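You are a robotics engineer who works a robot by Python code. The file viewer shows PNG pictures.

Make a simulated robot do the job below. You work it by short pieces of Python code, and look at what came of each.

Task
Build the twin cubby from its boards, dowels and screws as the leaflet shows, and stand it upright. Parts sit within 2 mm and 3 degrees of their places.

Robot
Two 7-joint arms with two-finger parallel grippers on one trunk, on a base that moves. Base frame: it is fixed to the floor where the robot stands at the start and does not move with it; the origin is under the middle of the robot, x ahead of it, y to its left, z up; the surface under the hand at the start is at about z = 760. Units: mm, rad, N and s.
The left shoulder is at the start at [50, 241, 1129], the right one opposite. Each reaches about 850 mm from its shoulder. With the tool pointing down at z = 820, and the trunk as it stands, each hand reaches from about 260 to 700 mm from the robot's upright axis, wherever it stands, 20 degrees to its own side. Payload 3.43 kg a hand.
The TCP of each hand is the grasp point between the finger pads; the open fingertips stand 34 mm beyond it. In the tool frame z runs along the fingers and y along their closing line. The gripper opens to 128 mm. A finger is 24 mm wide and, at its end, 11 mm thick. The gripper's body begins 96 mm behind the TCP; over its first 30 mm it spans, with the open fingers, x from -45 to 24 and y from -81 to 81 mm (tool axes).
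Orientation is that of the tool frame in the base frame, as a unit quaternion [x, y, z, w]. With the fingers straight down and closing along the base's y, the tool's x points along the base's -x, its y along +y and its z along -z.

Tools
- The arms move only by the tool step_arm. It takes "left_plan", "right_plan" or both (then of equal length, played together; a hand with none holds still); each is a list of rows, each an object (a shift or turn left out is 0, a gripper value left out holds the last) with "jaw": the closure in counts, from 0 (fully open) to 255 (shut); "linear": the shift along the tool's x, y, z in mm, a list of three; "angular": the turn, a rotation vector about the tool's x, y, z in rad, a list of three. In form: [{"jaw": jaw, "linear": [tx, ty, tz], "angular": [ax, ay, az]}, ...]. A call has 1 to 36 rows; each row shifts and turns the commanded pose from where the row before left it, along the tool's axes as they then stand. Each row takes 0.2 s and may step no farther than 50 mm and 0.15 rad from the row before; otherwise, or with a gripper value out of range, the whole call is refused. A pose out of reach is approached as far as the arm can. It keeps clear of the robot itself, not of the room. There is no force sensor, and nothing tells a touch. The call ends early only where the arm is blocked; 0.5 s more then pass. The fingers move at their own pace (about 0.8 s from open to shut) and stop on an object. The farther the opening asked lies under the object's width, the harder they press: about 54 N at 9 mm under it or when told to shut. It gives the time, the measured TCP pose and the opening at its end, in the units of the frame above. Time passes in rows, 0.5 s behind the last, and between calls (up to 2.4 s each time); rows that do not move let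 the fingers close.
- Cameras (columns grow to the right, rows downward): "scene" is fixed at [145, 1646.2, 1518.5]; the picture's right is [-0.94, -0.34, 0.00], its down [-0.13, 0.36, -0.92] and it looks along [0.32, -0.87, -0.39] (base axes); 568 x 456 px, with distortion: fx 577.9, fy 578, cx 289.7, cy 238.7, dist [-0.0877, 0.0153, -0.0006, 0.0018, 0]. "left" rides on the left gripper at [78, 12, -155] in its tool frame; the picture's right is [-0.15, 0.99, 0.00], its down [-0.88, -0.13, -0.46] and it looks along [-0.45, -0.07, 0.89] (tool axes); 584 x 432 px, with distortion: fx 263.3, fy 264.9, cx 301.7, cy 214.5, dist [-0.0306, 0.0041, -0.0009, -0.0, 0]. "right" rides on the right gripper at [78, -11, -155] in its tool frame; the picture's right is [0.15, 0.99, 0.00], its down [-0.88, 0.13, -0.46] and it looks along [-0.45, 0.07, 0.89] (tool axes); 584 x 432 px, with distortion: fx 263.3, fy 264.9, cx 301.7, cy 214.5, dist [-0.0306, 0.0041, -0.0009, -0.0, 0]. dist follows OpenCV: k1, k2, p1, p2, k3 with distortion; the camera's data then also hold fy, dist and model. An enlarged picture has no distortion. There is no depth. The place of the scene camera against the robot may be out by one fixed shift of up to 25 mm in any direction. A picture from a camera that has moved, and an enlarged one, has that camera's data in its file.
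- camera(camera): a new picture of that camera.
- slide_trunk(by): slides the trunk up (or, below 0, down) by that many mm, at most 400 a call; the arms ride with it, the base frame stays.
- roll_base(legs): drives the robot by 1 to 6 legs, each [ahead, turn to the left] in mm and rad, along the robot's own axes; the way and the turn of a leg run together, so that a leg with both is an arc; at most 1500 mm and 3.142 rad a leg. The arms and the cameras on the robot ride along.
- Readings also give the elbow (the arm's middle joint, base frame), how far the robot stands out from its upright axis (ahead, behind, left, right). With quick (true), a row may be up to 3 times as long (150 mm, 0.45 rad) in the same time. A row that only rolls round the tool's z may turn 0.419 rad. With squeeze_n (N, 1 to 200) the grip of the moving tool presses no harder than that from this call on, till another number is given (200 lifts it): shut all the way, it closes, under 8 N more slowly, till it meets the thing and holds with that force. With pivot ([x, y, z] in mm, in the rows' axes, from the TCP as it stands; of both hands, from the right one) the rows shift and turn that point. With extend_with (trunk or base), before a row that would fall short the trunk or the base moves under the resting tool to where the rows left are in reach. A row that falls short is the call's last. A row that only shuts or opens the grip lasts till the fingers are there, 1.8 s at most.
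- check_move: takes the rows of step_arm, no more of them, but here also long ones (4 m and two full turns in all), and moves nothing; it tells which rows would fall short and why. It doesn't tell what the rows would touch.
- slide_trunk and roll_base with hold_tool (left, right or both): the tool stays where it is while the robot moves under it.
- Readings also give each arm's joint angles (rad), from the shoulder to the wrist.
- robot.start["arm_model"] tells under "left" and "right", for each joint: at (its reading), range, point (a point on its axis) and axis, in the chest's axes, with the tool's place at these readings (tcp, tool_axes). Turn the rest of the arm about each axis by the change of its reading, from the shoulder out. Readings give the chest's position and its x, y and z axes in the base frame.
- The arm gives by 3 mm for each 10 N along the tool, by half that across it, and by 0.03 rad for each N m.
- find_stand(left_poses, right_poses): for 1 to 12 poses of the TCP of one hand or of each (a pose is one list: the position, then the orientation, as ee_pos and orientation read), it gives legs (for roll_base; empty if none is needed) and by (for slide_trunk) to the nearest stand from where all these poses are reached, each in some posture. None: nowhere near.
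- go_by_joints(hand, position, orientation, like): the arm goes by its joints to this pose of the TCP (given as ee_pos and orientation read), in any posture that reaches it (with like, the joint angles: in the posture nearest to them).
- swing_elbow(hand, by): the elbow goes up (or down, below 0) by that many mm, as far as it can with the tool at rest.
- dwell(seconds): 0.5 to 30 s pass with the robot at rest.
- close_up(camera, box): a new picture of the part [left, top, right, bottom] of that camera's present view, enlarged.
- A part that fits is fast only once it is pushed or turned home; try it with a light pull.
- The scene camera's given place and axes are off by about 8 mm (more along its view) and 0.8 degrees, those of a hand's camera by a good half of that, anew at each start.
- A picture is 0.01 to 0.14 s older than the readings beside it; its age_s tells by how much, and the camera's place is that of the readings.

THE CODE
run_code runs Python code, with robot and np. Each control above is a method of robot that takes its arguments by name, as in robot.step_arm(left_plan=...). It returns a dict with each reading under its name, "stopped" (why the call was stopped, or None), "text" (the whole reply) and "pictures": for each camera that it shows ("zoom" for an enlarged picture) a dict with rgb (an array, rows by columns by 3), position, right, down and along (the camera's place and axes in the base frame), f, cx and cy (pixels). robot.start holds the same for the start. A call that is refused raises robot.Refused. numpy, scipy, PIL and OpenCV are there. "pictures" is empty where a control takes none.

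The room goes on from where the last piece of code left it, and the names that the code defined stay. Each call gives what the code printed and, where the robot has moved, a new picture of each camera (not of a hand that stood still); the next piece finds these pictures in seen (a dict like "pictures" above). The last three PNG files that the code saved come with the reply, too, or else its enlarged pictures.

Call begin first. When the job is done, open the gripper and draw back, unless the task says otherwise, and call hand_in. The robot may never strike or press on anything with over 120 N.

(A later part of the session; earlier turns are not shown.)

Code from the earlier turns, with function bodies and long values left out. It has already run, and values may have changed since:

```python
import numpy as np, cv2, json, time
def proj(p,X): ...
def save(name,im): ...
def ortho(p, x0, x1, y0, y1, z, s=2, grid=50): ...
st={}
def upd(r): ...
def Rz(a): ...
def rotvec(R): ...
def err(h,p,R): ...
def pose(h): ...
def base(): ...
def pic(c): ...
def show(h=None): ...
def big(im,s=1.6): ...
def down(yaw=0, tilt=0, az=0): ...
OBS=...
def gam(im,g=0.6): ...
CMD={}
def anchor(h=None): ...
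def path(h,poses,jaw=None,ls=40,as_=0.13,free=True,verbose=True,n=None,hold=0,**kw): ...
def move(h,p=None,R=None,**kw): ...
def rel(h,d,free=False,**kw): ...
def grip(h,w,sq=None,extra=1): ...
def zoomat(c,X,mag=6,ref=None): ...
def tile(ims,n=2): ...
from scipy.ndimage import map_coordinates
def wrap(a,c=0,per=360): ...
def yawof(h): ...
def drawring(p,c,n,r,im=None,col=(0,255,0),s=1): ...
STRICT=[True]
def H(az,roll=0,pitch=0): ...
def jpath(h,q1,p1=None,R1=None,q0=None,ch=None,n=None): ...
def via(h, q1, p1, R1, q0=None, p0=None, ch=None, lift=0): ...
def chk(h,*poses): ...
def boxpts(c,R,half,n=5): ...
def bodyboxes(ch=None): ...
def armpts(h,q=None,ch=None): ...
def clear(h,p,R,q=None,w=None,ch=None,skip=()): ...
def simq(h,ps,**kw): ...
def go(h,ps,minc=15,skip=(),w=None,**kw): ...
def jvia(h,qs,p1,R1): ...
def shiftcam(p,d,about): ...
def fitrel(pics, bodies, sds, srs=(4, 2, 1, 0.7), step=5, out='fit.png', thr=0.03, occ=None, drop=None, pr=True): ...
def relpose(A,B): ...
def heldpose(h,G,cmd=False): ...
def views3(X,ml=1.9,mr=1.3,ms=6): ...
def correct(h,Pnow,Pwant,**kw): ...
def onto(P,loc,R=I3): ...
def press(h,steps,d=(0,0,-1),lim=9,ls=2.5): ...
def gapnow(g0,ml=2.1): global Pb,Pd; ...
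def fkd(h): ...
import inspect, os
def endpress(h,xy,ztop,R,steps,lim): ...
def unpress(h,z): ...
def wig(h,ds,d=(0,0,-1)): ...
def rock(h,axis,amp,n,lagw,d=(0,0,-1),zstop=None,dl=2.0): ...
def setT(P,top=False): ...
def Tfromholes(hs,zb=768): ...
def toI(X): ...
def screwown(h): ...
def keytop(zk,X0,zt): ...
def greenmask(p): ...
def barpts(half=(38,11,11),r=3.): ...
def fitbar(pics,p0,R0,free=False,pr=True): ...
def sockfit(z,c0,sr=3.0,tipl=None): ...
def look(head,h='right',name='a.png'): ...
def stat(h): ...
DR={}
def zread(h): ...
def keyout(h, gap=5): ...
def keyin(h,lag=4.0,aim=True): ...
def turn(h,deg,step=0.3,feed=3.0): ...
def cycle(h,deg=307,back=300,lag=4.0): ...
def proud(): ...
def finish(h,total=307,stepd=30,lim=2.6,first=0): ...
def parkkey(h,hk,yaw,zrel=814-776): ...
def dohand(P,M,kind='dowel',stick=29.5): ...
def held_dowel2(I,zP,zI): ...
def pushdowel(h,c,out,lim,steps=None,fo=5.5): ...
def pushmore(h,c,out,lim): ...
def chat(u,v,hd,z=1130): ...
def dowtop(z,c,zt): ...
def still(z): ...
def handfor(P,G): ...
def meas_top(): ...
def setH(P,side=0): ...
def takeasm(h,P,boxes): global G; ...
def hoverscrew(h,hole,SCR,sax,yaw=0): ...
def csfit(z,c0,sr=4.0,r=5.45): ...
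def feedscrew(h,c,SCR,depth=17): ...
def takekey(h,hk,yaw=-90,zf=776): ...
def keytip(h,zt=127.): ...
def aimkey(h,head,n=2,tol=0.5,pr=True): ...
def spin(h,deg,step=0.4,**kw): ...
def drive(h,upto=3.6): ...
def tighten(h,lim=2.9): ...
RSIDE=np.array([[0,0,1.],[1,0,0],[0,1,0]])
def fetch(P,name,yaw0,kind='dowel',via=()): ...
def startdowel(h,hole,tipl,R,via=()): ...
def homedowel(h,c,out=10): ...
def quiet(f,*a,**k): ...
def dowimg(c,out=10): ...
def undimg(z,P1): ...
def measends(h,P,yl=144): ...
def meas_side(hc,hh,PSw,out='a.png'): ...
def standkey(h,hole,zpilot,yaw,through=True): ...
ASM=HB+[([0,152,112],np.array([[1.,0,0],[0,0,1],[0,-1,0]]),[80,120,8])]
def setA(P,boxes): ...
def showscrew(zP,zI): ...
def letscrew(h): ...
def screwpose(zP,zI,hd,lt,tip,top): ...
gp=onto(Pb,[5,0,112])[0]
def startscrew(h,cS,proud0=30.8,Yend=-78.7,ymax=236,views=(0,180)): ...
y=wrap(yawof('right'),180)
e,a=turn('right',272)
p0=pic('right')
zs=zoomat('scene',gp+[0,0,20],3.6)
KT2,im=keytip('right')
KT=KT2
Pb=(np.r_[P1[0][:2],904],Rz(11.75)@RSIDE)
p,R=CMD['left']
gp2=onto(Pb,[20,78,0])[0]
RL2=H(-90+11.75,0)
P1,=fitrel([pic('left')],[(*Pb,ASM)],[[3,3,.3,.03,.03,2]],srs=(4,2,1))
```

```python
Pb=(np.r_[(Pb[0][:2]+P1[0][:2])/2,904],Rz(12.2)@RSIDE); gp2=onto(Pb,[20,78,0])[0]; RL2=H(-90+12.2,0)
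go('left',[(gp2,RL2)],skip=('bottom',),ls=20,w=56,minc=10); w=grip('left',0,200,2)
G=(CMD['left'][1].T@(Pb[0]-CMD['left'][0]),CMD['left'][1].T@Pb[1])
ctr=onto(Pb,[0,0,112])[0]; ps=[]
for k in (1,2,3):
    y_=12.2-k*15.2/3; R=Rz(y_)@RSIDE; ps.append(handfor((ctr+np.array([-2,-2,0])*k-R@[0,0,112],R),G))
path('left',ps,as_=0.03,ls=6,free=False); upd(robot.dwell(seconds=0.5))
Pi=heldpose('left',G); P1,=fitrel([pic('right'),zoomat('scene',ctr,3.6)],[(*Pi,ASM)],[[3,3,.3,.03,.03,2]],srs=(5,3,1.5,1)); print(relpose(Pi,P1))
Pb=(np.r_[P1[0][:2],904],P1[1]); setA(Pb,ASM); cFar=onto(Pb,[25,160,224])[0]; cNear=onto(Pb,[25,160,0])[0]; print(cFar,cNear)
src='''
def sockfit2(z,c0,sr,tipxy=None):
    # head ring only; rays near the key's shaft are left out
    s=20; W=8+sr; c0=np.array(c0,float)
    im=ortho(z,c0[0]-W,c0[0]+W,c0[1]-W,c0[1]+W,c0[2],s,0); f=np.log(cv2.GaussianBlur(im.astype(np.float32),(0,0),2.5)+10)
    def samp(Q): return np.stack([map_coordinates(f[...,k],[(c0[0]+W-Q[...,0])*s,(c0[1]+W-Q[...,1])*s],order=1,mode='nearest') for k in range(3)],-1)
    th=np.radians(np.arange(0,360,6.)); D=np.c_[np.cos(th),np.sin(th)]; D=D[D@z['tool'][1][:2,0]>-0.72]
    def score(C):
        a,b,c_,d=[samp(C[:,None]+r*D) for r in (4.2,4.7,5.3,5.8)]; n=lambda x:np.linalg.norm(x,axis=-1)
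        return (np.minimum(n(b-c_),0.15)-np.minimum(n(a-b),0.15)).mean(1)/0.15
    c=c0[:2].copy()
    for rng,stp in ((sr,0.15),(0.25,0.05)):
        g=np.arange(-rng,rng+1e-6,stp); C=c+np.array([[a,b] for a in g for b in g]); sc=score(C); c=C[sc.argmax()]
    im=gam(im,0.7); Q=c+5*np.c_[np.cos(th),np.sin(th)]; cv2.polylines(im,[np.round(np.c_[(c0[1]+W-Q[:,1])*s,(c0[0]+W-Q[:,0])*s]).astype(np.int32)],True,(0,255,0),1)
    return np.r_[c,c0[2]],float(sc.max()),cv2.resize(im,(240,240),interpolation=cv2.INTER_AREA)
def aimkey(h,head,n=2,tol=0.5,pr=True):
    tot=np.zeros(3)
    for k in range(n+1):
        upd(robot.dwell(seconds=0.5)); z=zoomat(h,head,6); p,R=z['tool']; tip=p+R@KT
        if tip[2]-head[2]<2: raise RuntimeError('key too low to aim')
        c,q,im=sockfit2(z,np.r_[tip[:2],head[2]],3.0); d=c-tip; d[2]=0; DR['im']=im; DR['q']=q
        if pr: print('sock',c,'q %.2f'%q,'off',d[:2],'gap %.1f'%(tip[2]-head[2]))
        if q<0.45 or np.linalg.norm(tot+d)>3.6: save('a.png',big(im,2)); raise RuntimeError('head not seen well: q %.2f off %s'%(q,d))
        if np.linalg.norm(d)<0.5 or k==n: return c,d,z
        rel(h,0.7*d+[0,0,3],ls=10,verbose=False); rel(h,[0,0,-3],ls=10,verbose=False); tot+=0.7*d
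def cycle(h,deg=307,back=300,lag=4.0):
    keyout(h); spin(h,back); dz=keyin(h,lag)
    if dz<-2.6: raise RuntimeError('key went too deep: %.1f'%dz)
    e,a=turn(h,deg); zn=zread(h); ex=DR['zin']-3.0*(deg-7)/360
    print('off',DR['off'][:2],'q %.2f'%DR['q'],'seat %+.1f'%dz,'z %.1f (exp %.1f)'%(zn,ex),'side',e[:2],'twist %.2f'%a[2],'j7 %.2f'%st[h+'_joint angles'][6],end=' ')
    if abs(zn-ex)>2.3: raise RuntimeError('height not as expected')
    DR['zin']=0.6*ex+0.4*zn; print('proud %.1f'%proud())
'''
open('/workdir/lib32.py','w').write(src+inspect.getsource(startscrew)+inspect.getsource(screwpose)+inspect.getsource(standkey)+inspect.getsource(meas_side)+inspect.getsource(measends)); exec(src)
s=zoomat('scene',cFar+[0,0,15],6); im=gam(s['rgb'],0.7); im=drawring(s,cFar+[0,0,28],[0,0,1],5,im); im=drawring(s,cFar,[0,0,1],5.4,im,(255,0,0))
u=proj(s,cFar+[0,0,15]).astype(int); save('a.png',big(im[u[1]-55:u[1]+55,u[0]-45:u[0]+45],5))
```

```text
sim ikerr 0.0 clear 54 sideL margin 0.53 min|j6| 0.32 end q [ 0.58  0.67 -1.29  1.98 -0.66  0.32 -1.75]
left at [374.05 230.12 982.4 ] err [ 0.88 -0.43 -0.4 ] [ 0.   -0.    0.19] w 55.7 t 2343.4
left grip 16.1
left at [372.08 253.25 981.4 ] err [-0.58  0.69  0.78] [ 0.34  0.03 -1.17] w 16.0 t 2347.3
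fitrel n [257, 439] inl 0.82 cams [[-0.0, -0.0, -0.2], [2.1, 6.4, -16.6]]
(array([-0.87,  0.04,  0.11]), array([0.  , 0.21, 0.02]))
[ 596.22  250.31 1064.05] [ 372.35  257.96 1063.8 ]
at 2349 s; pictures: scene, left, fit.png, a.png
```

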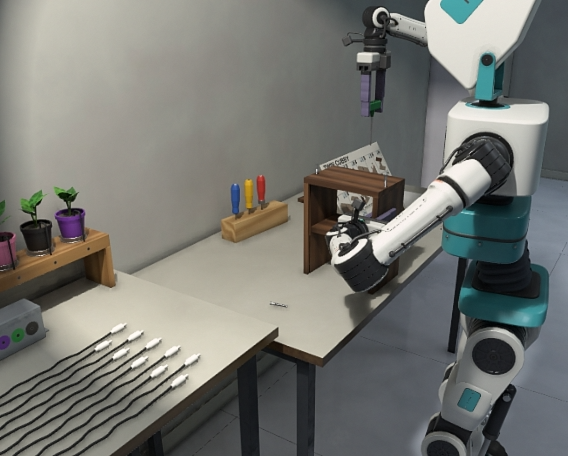

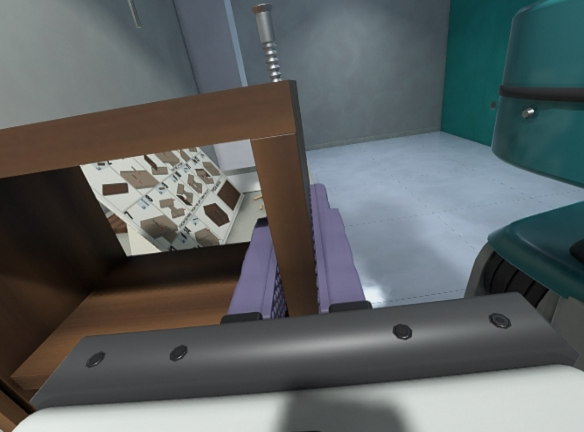

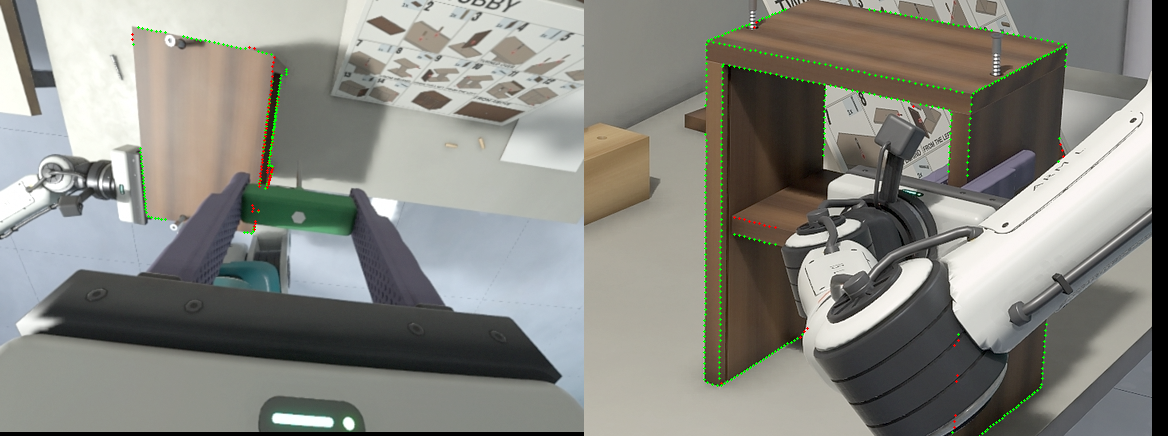

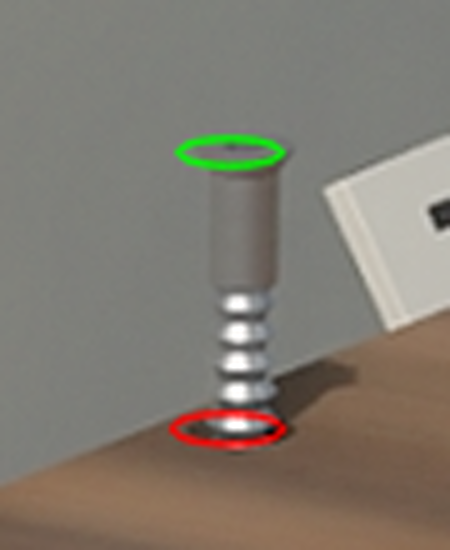

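```python
import inspect
import os
import re
src={}
for i in range(0,33):
    try: t=open(f'/workdir/lib{i}.py').read()
    except Exception as e: print(i,e); continue
    parts=re.split(r'(?m)^(?=def )',t)
    for p in parts:
        m=re.match(r'def (\w+)',p)
        if m: src[m.group(1)]=(i,p)
def ps(*names):
    for n in names:
        print('# lib',src[n][0]); print(src[n][1].rstrip()) if n in src else print('??',n)
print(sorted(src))
ps('keyin','keyout','turn','spin','drive','tighten','proud','zread','yawof','sockfit')
```

```text
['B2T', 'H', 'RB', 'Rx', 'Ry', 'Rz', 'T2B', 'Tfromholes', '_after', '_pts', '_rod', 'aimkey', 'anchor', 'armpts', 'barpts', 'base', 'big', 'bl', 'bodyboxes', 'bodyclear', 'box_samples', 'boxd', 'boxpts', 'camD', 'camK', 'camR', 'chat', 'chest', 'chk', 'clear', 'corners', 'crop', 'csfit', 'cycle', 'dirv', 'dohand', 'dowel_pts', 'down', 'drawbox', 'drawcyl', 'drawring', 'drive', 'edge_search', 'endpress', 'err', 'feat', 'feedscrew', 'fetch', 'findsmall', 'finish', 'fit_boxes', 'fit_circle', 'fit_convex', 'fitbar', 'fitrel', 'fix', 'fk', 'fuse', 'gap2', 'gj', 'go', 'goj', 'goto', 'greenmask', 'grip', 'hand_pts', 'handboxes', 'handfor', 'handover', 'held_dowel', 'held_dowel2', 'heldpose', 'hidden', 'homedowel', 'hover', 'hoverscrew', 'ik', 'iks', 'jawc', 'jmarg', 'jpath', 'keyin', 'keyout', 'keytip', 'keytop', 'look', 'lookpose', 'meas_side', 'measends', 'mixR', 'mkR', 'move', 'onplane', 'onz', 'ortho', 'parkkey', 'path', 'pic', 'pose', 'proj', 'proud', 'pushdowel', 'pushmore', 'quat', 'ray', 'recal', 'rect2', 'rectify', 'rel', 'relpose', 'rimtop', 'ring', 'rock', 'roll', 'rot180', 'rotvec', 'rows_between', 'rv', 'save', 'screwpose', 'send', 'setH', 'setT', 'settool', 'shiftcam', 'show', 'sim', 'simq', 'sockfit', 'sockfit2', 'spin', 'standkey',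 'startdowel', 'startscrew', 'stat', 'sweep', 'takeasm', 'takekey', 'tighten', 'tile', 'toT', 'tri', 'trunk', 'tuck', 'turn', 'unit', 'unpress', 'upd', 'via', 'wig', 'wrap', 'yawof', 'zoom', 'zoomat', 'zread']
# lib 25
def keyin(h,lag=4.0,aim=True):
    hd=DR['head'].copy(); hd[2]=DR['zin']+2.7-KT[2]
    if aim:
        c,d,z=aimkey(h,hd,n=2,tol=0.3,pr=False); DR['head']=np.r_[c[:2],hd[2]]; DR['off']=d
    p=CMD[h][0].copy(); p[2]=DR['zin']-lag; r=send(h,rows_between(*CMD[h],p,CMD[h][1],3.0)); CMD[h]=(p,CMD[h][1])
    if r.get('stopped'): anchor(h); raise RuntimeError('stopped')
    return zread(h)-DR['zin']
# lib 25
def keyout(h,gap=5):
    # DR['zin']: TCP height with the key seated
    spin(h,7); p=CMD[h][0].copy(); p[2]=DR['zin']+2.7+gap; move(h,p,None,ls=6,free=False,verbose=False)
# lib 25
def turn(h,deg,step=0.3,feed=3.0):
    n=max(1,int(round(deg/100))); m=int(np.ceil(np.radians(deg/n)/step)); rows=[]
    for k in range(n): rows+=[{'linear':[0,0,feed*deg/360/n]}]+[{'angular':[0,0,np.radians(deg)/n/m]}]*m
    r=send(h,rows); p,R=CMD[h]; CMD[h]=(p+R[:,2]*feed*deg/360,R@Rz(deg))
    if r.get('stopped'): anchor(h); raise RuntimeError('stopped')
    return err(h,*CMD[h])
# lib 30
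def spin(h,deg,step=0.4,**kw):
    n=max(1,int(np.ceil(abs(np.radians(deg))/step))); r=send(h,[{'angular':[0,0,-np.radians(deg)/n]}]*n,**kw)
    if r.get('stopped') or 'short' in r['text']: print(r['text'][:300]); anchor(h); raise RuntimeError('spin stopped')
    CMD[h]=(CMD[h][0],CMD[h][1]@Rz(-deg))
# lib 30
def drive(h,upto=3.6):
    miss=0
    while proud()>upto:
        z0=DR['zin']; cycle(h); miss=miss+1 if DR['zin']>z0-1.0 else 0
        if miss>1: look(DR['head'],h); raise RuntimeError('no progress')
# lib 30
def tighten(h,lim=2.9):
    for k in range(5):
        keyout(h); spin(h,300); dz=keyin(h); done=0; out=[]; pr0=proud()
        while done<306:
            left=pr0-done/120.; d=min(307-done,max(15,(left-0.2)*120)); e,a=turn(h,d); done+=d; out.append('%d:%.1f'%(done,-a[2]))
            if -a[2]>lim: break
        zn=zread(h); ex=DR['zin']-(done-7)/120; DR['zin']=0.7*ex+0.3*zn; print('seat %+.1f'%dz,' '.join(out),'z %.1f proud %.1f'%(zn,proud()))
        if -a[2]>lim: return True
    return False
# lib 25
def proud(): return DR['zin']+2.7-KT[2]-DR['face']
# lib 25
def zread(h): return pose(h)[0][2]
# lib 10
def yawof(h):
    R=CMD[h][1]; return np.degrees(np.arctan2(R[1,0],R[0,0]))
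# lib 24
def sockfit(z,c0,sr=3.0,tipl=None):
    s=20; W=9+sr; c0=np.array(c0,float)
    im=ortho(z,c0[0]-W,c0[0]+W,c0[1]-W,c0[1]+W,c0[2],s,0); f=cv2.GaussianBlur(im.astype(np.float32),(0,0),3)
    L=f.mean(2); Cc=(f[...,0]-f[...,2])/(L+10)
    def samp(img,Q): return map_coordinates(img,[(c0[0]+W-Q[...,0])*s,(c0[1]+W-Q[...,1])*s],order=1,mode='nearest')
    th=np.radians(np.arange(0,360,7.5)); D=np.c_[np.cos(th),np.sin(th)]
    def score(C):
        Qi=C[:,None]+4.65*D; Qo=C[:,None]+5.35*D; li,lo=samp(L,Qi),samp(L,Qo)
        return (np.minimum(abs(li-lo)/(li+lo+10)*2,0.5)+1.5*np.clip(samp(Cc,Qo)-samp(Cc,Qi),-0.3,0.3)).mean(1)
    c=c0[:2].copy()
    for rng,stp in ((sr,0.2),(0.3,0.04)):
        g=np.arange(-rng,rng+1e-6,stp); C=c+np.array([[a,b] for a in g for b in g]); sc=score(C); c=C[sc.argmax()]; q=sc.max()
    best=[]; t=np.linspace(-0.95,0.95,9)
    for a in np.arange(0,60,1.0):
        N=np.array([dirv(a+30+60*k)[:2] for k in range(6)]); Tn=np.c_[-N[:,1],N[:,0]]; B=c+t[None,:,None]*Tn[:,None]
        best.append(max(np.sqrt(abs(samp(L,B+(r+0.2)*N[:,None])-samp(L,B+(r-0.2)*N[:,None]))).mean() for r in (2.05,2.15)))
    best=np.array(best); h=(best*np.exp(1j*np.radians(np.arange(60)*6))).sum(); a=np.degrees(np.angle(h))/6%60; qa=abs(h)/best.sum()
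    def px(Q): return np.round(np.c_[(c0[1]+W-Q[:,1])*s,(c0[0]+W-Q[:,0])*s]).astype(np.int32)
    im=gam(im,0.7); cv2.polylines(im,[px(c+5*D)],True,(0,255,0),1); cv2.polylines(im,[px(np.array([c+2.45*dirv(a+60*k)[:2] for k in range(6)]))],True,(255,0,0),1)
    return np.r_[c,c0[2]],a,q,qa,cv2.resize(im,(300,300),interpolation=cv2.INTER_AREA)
at 2349 s; pictures: none, as the robot has not moved
```

```python
ps('go','sim','simq','move','rel','wig','path','grip','anchor','goto','trunk','roll','takeasm','heldpose','handfor','relpose','H')
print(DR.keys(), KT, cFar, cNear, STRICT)
print(pose('right'), pose('left'), base())
```

```text
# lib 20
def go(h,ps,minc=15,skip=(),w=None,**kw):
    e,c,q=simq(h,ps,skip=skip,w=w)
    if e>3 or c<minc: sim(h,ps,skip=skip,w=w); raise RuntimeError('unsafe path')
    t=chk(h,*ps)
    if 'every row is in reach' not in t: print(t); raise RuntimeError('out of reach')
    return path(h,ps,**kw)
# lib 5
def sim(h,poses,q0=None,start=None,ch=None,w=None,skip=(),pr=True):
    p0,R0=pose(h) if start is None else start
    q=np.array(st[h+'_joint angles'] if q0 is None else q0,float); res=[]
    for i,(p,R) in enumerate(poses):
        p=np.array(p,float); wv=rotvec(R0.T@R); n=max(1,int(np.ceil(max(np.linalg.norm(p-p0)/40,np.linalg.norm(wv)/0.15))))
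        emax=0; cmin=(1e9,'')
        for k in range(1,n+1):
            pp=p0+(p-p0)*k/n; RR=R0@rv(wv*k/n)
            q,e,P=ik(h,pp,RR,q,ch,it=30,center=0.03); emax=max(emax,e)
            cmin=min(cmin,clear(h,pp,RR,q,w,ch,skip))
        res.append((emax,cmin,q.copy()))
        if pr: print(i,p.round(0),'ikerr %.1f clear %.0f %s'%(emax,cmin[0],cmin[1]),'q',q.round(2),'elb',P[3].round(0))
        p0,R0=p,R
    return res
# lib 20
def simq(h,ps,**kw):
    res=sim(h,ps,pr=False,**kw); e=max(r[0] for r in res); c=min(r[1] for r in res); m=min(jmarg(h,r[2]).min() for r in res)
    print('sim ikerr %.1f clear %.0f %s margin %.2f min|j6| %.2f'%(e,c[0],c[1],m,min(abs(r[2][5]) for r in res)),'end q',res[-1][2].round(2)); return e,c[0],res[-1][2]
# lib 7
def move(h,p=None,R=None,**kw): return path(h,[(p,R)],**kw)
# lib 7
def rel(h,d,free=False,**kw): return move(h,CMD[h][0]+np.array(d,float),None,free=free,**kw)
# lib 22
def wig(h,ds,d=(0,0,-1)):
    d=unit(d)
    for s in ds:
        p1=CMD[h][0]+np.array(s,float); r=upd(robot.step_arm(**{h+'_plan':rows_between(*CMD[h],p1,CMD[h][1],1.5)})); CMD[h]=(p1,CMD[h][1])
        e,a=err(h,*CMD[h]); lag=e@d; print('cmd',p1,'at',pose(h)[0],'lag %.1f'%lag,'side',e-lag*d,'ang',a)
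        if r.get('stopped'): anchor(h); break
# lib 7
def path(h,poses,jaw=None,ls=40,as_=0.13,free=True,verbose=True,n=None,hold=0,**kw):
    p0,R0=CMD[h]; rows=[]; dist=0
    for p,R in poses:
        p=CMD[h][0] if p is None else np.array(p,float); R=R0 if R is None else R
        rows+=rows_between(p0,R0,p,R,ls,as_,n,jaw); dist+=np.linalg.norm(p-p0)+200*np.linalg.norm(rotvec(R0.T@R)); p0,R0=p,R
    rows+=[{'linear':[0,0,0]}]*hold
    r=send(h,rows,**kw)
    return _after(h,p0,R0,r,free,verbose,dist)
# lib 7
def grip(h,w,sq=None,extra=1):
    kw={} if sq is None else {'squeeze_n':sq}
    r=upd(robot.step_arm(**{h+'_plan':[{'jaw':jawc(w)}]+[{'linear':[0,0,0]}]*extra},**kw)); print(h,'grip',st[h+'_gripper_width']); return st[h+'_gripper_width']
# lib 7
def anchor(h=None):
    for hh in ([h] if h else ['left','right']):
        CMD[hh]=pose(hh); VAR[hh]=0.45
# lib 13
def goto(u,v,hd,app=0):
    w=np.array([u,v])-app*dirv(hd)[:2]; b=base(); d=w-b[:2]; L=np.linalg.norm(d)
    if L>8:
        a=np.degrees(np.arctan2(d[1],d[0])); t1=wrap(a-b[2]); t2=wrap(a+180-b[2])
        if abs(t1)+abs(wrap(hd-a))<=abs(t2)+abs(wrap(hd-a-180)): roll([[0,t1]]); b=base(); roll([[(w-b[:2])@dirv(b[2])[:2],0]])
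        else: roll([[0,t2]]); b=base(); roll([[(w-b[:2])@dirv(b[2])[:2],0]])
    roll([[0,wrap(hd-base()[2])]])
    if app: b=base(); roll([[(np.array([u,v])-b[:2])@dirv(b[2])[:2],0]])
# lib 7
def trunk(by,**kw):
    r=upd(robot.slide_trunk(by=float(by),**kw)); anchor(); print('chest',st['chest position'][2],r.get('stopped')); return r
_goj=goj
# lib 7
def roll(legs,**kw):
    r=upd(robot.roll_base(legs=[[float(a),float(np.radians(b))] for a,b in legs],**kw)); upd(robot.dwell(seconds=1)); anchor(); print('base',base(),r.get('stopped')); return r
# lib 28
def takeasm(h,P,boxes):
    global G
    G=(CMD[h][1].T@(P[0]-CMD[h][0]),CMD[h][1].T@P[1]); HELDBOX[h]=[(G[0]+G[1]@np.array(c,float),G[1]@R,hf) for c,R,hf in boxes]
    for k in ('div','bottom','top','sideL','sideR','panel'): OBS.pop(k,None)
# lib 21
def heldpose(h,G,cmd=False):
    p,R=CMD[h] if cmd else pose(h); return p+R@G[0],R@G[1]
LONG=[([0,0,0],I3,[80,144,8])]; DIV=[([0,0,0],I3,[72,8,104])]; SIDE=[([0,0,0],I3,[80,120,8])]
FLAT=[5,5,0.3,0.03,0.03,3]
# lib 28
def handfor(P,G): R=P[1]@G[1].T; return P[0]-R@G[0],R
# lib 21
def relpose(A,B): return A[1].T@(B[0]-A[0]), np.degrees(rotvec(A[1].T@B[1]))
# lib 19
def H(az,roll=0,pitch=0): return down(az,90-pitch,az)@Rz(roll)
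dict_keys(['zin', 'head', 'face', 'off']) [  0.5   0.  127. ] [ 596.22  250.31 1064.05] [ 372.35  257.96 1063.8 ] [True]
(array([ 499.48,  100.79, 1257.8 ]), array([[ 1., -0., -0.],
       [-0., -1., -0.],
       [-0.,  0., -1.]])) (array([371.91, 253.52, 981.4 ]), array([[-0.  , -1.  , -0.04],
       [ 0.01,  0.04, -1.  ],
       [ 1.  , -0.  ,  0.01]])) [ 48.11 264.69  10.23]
at 2349 s; pictures: none, as the robot has not moved
```

```python
a=pic('scene'); b=pic('right'); z=zoomat('scene',[483,240,1064],4.5)
save('a.png',tile([a['rgb'],z['rgb']])); save('b.png',b['rgb'])
```

```text
at 2349 s; pictures: a.png, b.png
```

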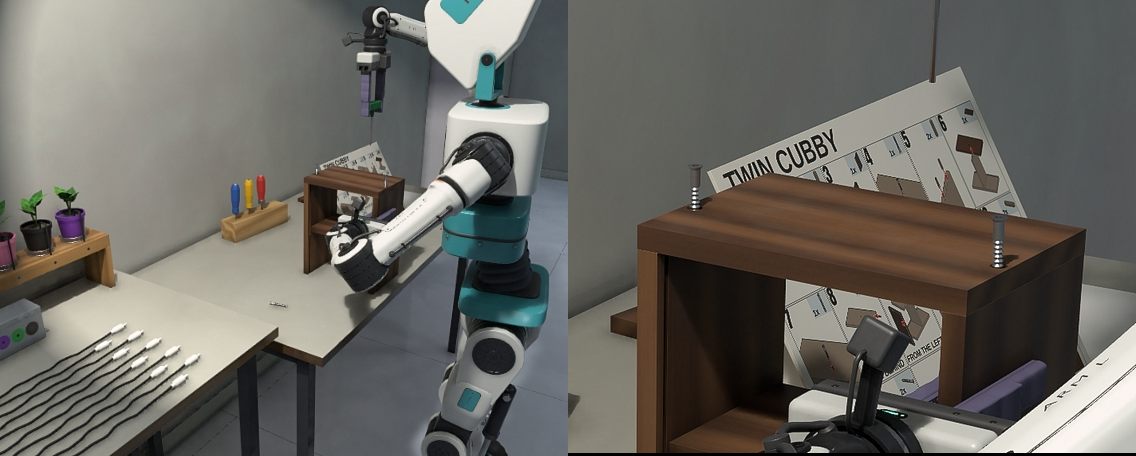

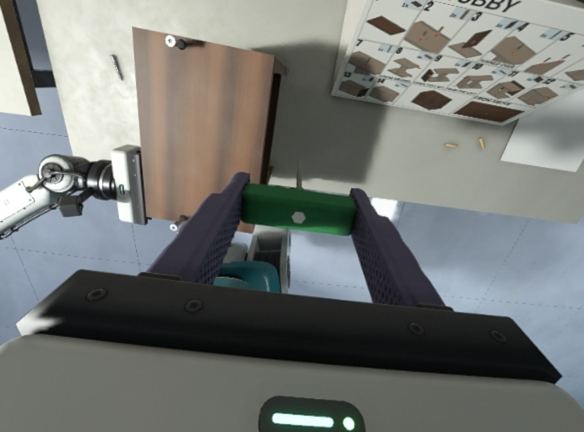

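```python
h='right'
go(h,[([cNear[0],cNear[1],1260],down(0))],minc=8,verbose=False)
head=np.r_[cNear[:2],cNear[2]+30.8]
move(h,[cNear[0],cNear[1],head[2]+KT[2]+26],None,verbose=False)
ims=[];y=0
for yw in (0,90,180):
    spin(h,yw-y); y=yw; upd(robot.dwell(seconds=0.6)); z=zoomat(h,head,6); s=sockfit(z,head,4.5); s2=sockfit2(z,head,4.5)
    print(yw,s[0],'hex %.1f q %.2f qa %.2f'%s[1:4],'|',s2[0],'q %.2f'%s2[1], 'tip',pose(h)[0]+pose(h)[1]@KT)
    ims.append(tile([cv2.resize(s[4],(300,300)),cv2.resize(s2[2],(300,300))],1))
save('a.png',tile(ims)); print(st['right_joint angles'])
```

```text
sim ikerr 0.0 clear 64 held-sideL margin 0.27 min|j6| 1.74 end q [ 2.37  0.42 -1.58  1.74 -0.79  1.74  1.57]
0 [ 373.35  259.32 1094.6 ] hex 5.0 q 0.70 qa 0.04 | [ 373.2   259.36 1094.6 ] q 0.85 tip [ 371.97  257.46 1119.8 ]
90 [ 372.91  258.56 1094.6 ] hex 6.2 q 0.79 qa 0.04 | [ 372.9   258.56 1094.6 ] q 0.78 tip [ 373.1   256.81 1121.3 ]
180 [ 372.63  259.32 1094.6 ] hex 4.5 q 0.85 qa 0.04 | [ 372.75  259.36 1094.6 ] q 0.83 tip [ 372.83  256.75 1121.8 ]
[2.196, 0.429, -1.398, 1.792, -0.899, 1.826, -1.452]
at 2357 s; pictures: scene, right, a.png
```

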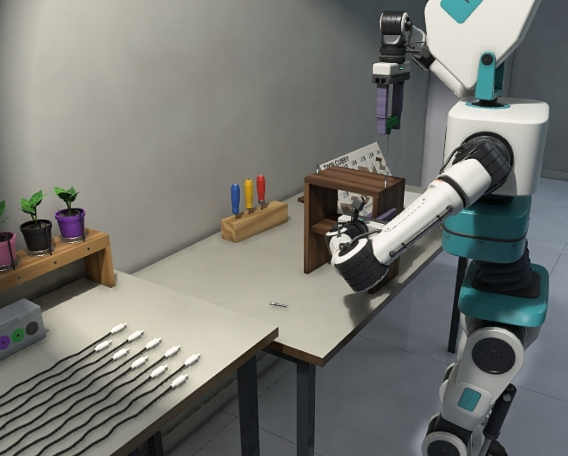

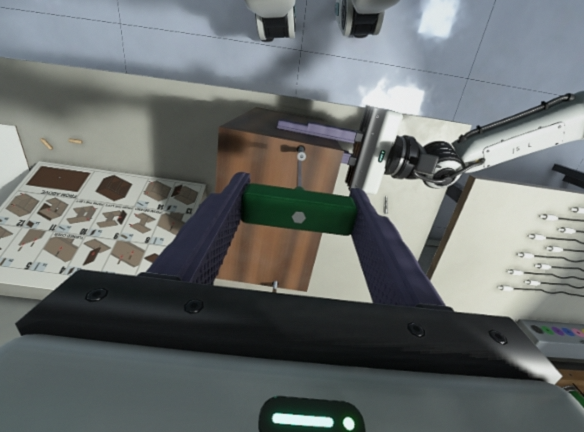

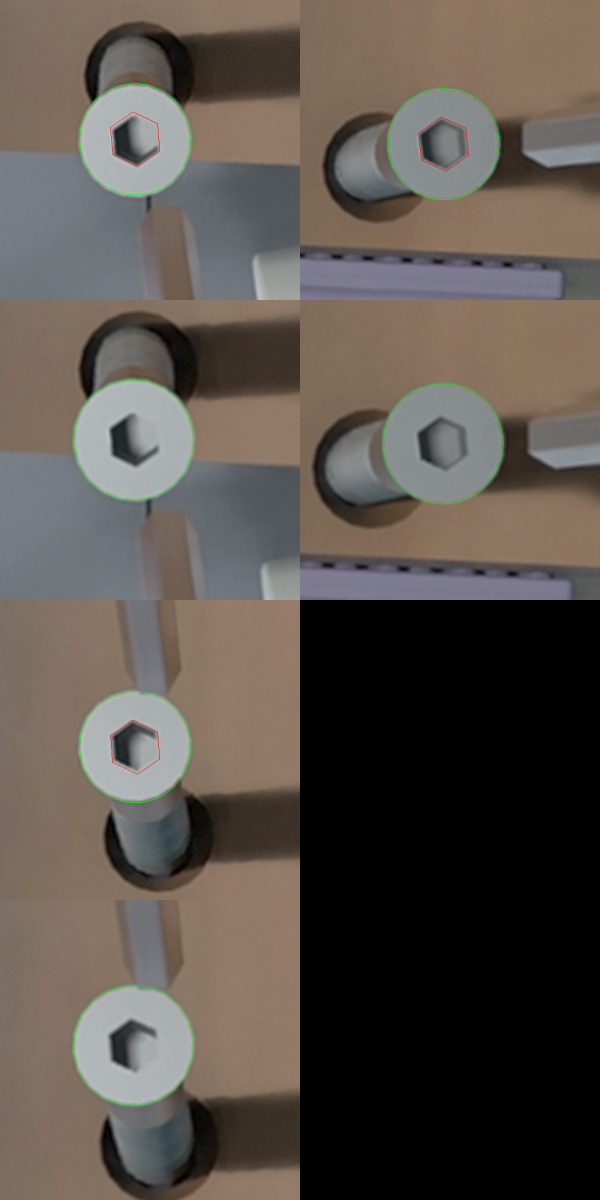

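```python
startscrew('right',cNear,30.8,views=(180,0))
print(DR['q'], pose('left')[0])
```

```text
head [array([ 372.63,  258.76, 1094.6 ]), array([ 373.27,  259.04, 1094.6 ])] hex [5.0, 6.4] q [0.82, 0.75]
Y0 216 seat -0.7 off [-0.45  0.15  0.  ]
cmd [ 372.23  259.31 1215.4 ] at [ 372.97  260.29 1220.4 ] lag 5.0 side [-0.74 -0.98  0.  ] ang [-0.15  0.23  0.12]
z 1216.9 proud 28.8 twist -0.57
0.7474695444107056 [370.86 254.38 981.1 ]
at 2378 s; pictures: scene, right, a.png
```

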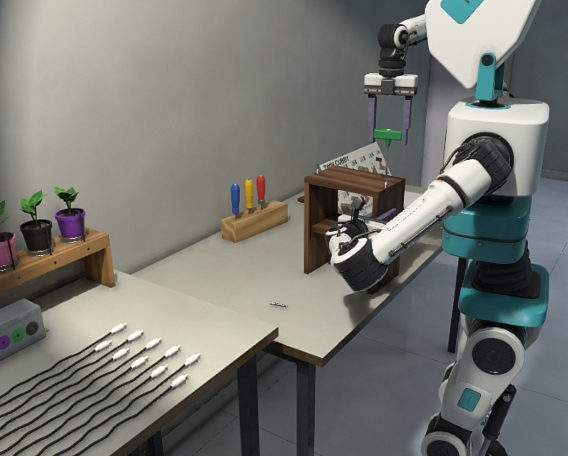

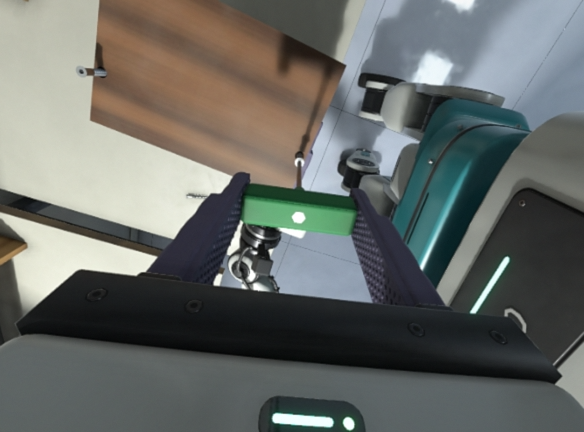

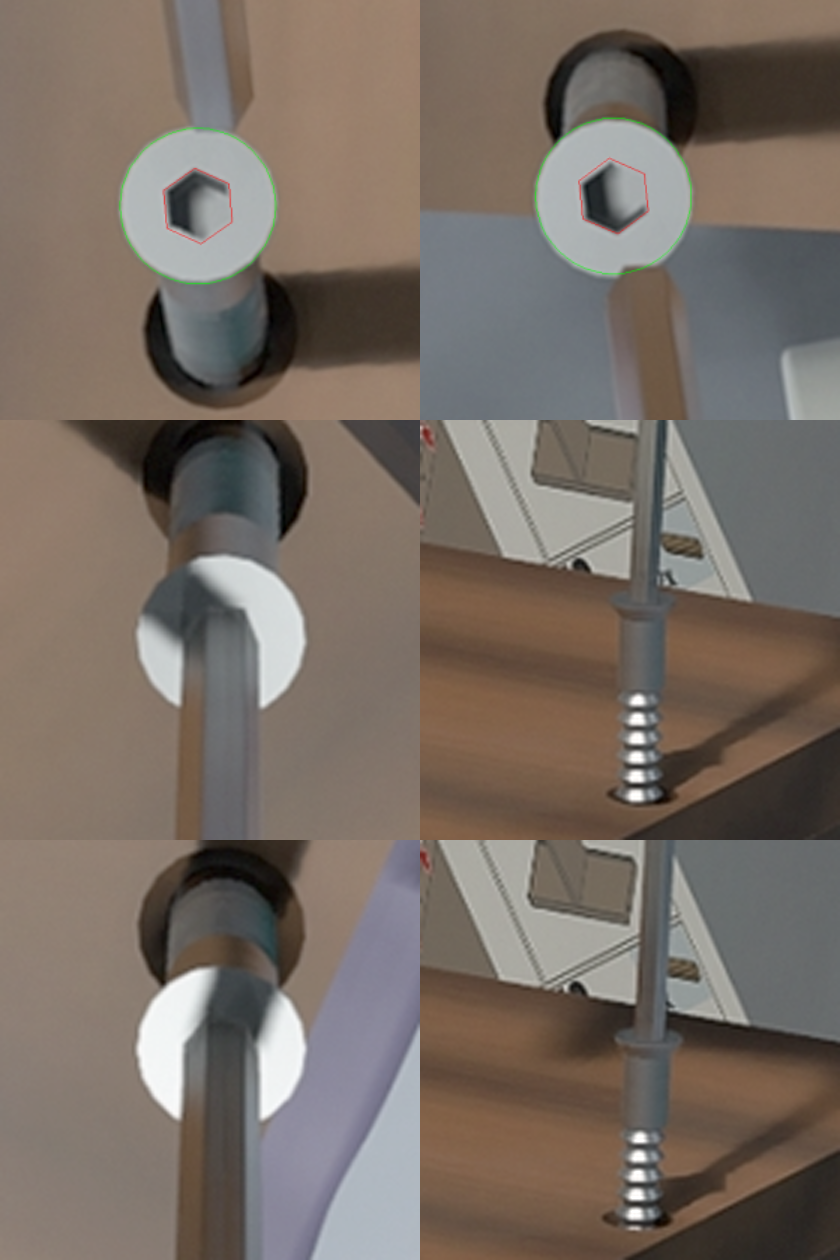

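```python
cycle('right'); cycle('right')
save('a.png',tile([cv2.resize(DR['im'],(420,420)),look(DR['head'],'right',None)],1)); print(pose('left')[0])
```

```text
off [-0.35  0.2 ] q 0.75 seat -0.4 z 1214.6 (exp 1214.4) side [-0.29  0.07] twist -0.73 j7 2.65 proud 26.4
off [0.05 0.  ] q 0.72 seat -0.4 z 1213.2 (exp 1212.0) side [ 0.67 -0.52] twist -0.89 j7 2.66 proud 24.4
[371.27 254.39 981.2 ]
at 2410 s; pictures: scene, right, a.png
```

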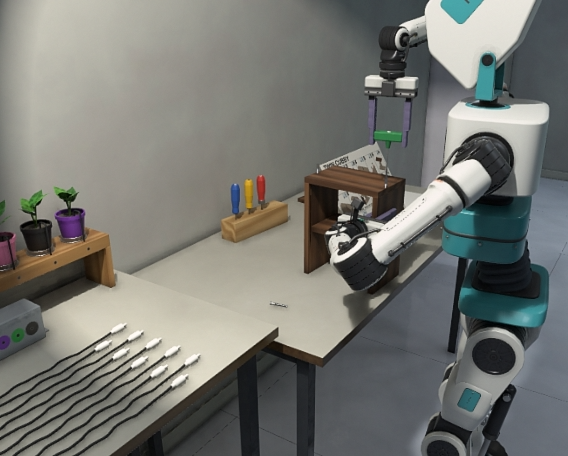

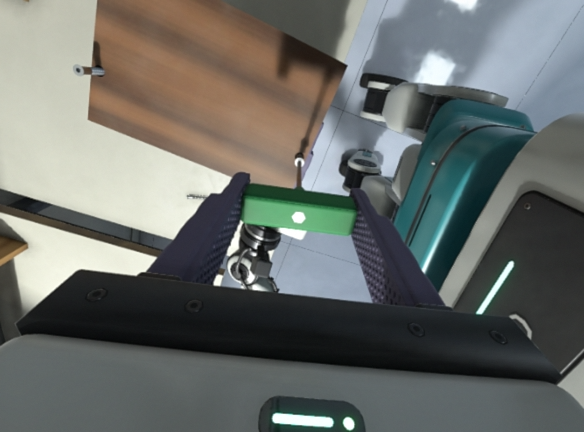

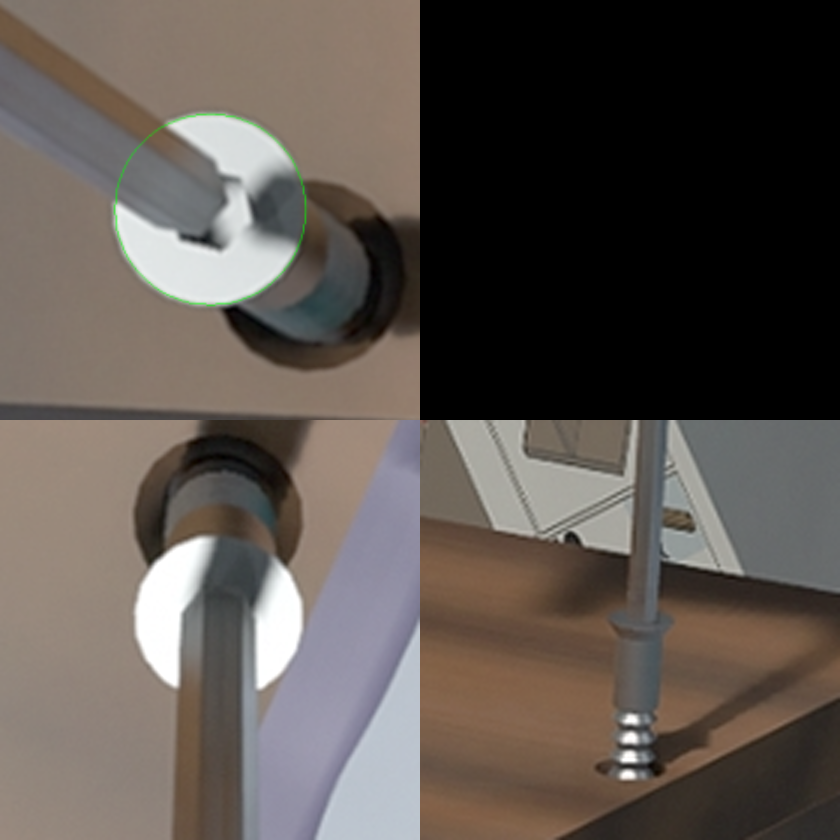

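```python
drive('right')
save('a.png',tile([cv2.resize(DR['im'],(420,420)),look(DR['head'],'right',None)],1)); print(pose('left')[0])
```

```text
off [ 0.1  -0.15] q 0.71 seat -1.6 z 1208.9 (exp 1210.0) side [-0.27  0.43] twist -0.89 j7 2.66 proud 21.4
off [ 0.35 -0.2 ] q 0.69 seat -1.2 z 1205.9 (exp 1207.0) side [-0.55  0.3 ] twist -1.06 j7 2.67 proud 18.5
off [0.3  0.25] q 0.71 seat +0.8 z 1204.0 (exp 1204.1) side [ 0.06 -0.47] twist -1.06 j7 2.67 proud 15.9
off [ 0.85 -0.1 ] q 0.67 seat -0.2 z 1202.5 (exp 1201.6) side [0.45 0.16] twist -1.06 j7 2.65 proud 13.8
off [0.2 0.1] q 0.68 seat +0.4 z 1199.3 (exp 1199.4) side [-0.42 -0.06] twist -1.22 j7 2.66 proud 11.3
off [-0.05 -0.05] q 0.73 seat -0.3 z 1196.7 (exp 1196.9) side [-0.22  0.32] twist -1.54 j7 2.67 proud 8.7
off [0.35 0.1 ] q 0.74 seat -0.2 z 1194.8 (exp 1194.3) side [-0.64 -0.6 ] twist -1.62 j7 2.63 proud 6.4
off [0.3 0.3] q 0.74 seat +1.0 z 1191.8 (exp 1192.0) side [1.42 0.43] twist -2.03 j7 2.63 proud 3.8
off [ 0.4 -0.4] q 0.71 seat -0.7 z 1189.9 (exp 1189.4) side [0.47 0.01] twist -1.87 j7 2.64 proud 1.5
[370.79 254.26 982.8 ]
at 2551 s; pictures: scene, right, a.png
```

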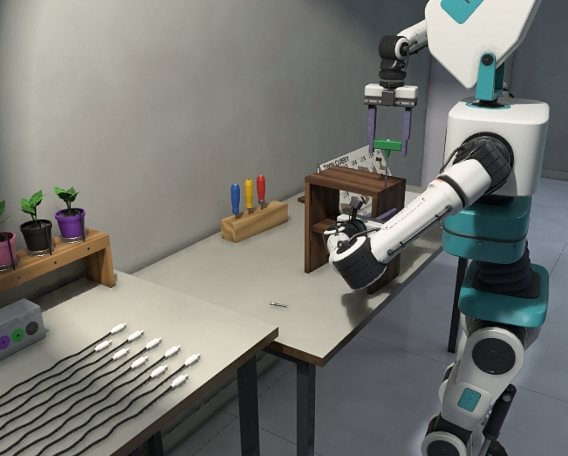

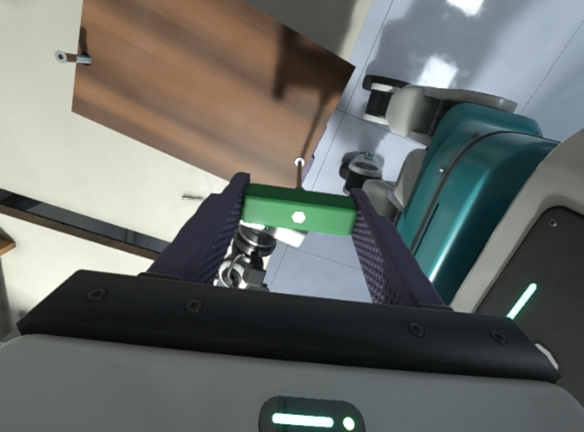

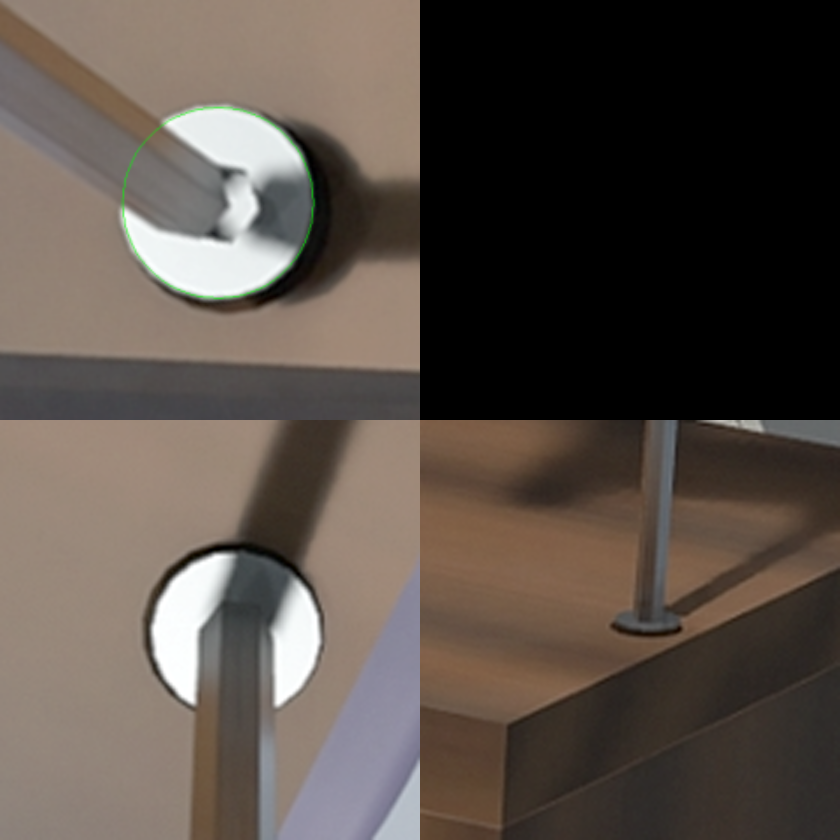

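```python
ok=tighten('right',3.1); print(ok, pose('left')[0], err('left',*CMD['left']))
i1=look(DR['head'],'right',None)
spin('right',7); keyout('right',gap=22)
save('a.png',tile([i1,look(np.r_[DR['head'][:2],1064],'right',None)],1))
```

```text
seat -1.7 157:1.9 172:3.2 z 1187.9 proud 0.0
True [370.01 255.3  981.3 ] (array([ 1.49, -1.36,  0.88]), array([0.11, 0.01, 1.97]))
at 2572 s; pictures: scene, right, left, a.png
```

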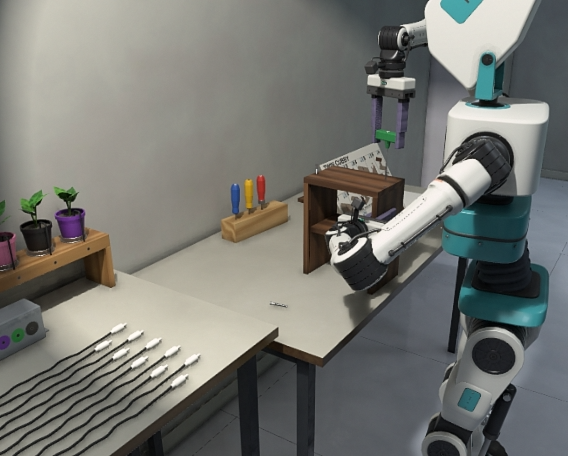

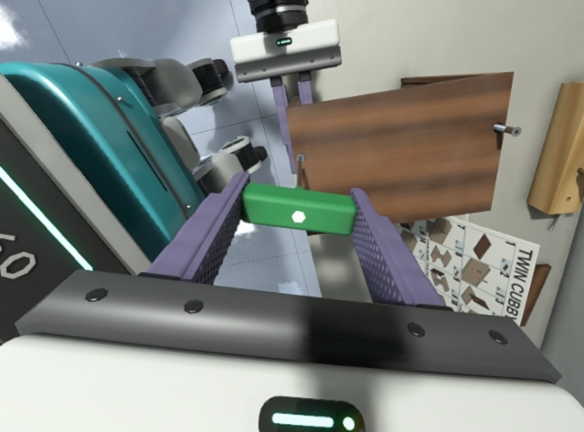

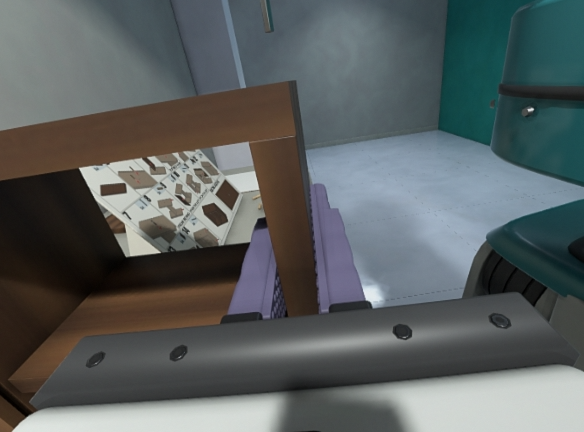

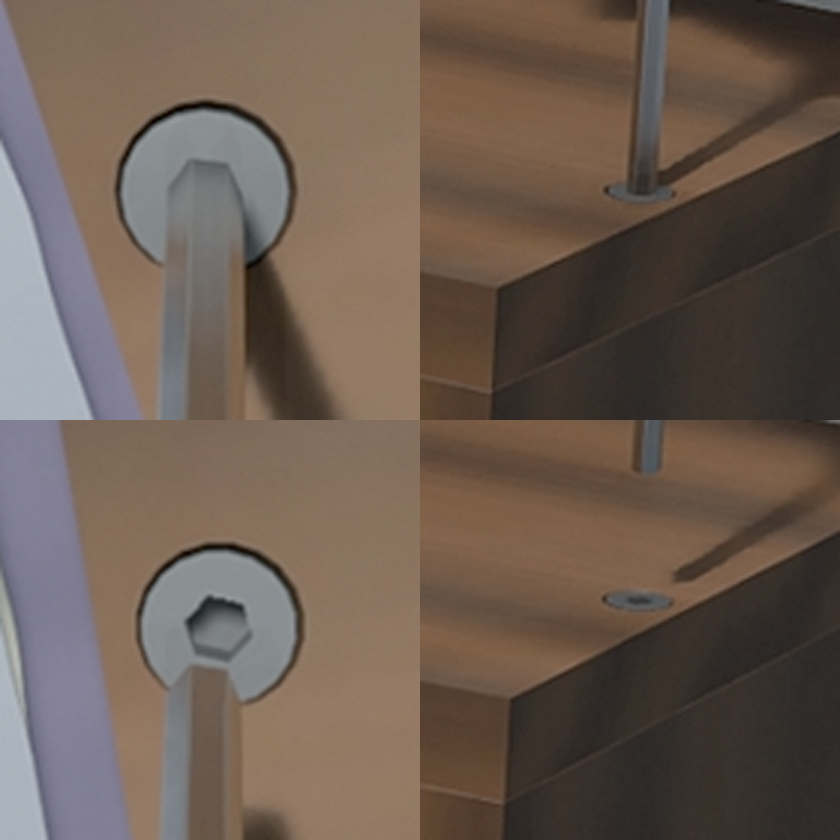

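```python
h='right'
y=yawof(h); print(y)
rel(h,[0,0,48],free=True,verbose=False); spin(h,0-y)
go(h,[([cFar[0],cFar[1],1260],down(0))],minc=8,verbose=False)
head=np.r_[cFar[:2],cFar[2]+28]
move(h,[cFar[0],cFar[1],head[2]+KT[2]+26],None,verbose=False)
ims=[];y=0
for yw in (0,90,180):
    spin(h,yw-y); y=yw; upd(robot.dwell(seconds=0.6)); z=zoomat(h,head,6); s2=sockfit2(z,head,8); s=sockfit(z,s2[0],1.0)
    print(yw,s[0],'hex %.1f q %.2f qa %.2f'%s[1:4],'|',s2[0],'q %.2f'%s2[1], 'tip',pose(h)[0]+pose(h)[1]@KT,st['right_joint angles'][5:])
    ims+= [cv2.resize(s[4],(300,300)),cv2.resize(s2[2],(300,300))]
save('a.png',tile(ims)); print(st['right_joint angles'])
```

```text
70.17500234070664
sim ikerr 0.0 clear 66 held-sideL margin 0.12 min|j6| 1.89 end q [ 2.17  0.17 -1.79  0.84 -1.05  1.89  0.86]
0 [ 595.72  250.12 1092.05] hex 21.8 q 0.85 qa 0.04 | [ 595.62  250.06 1092.05] q 0.85 tip [ 597.64  248.99 1118.7 ] [1.742, 0.826]
90 [ 596.1   249.58 1092.05] hex 21.5 q 0.86 qa 0.04 | [ 596.12  249.56 1092.05] q 0.80 tip [ 595.99  249.02 1119.3 ] [1.808, -0.688]
180 [ 595.77  250.5  1092.05] hex 21.4 q 0.64 qa 0.04 | [ 595.87  250.56 1092.05] q 0.86 tip [ 596.63  249.42 1119.  ] [1.885, -2.229]
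[2.122, 0.215, -1.712, 0.908, -1.127, 1.885, -2.229]
at 2587 s; pictures: scene, right, left, a.png
```

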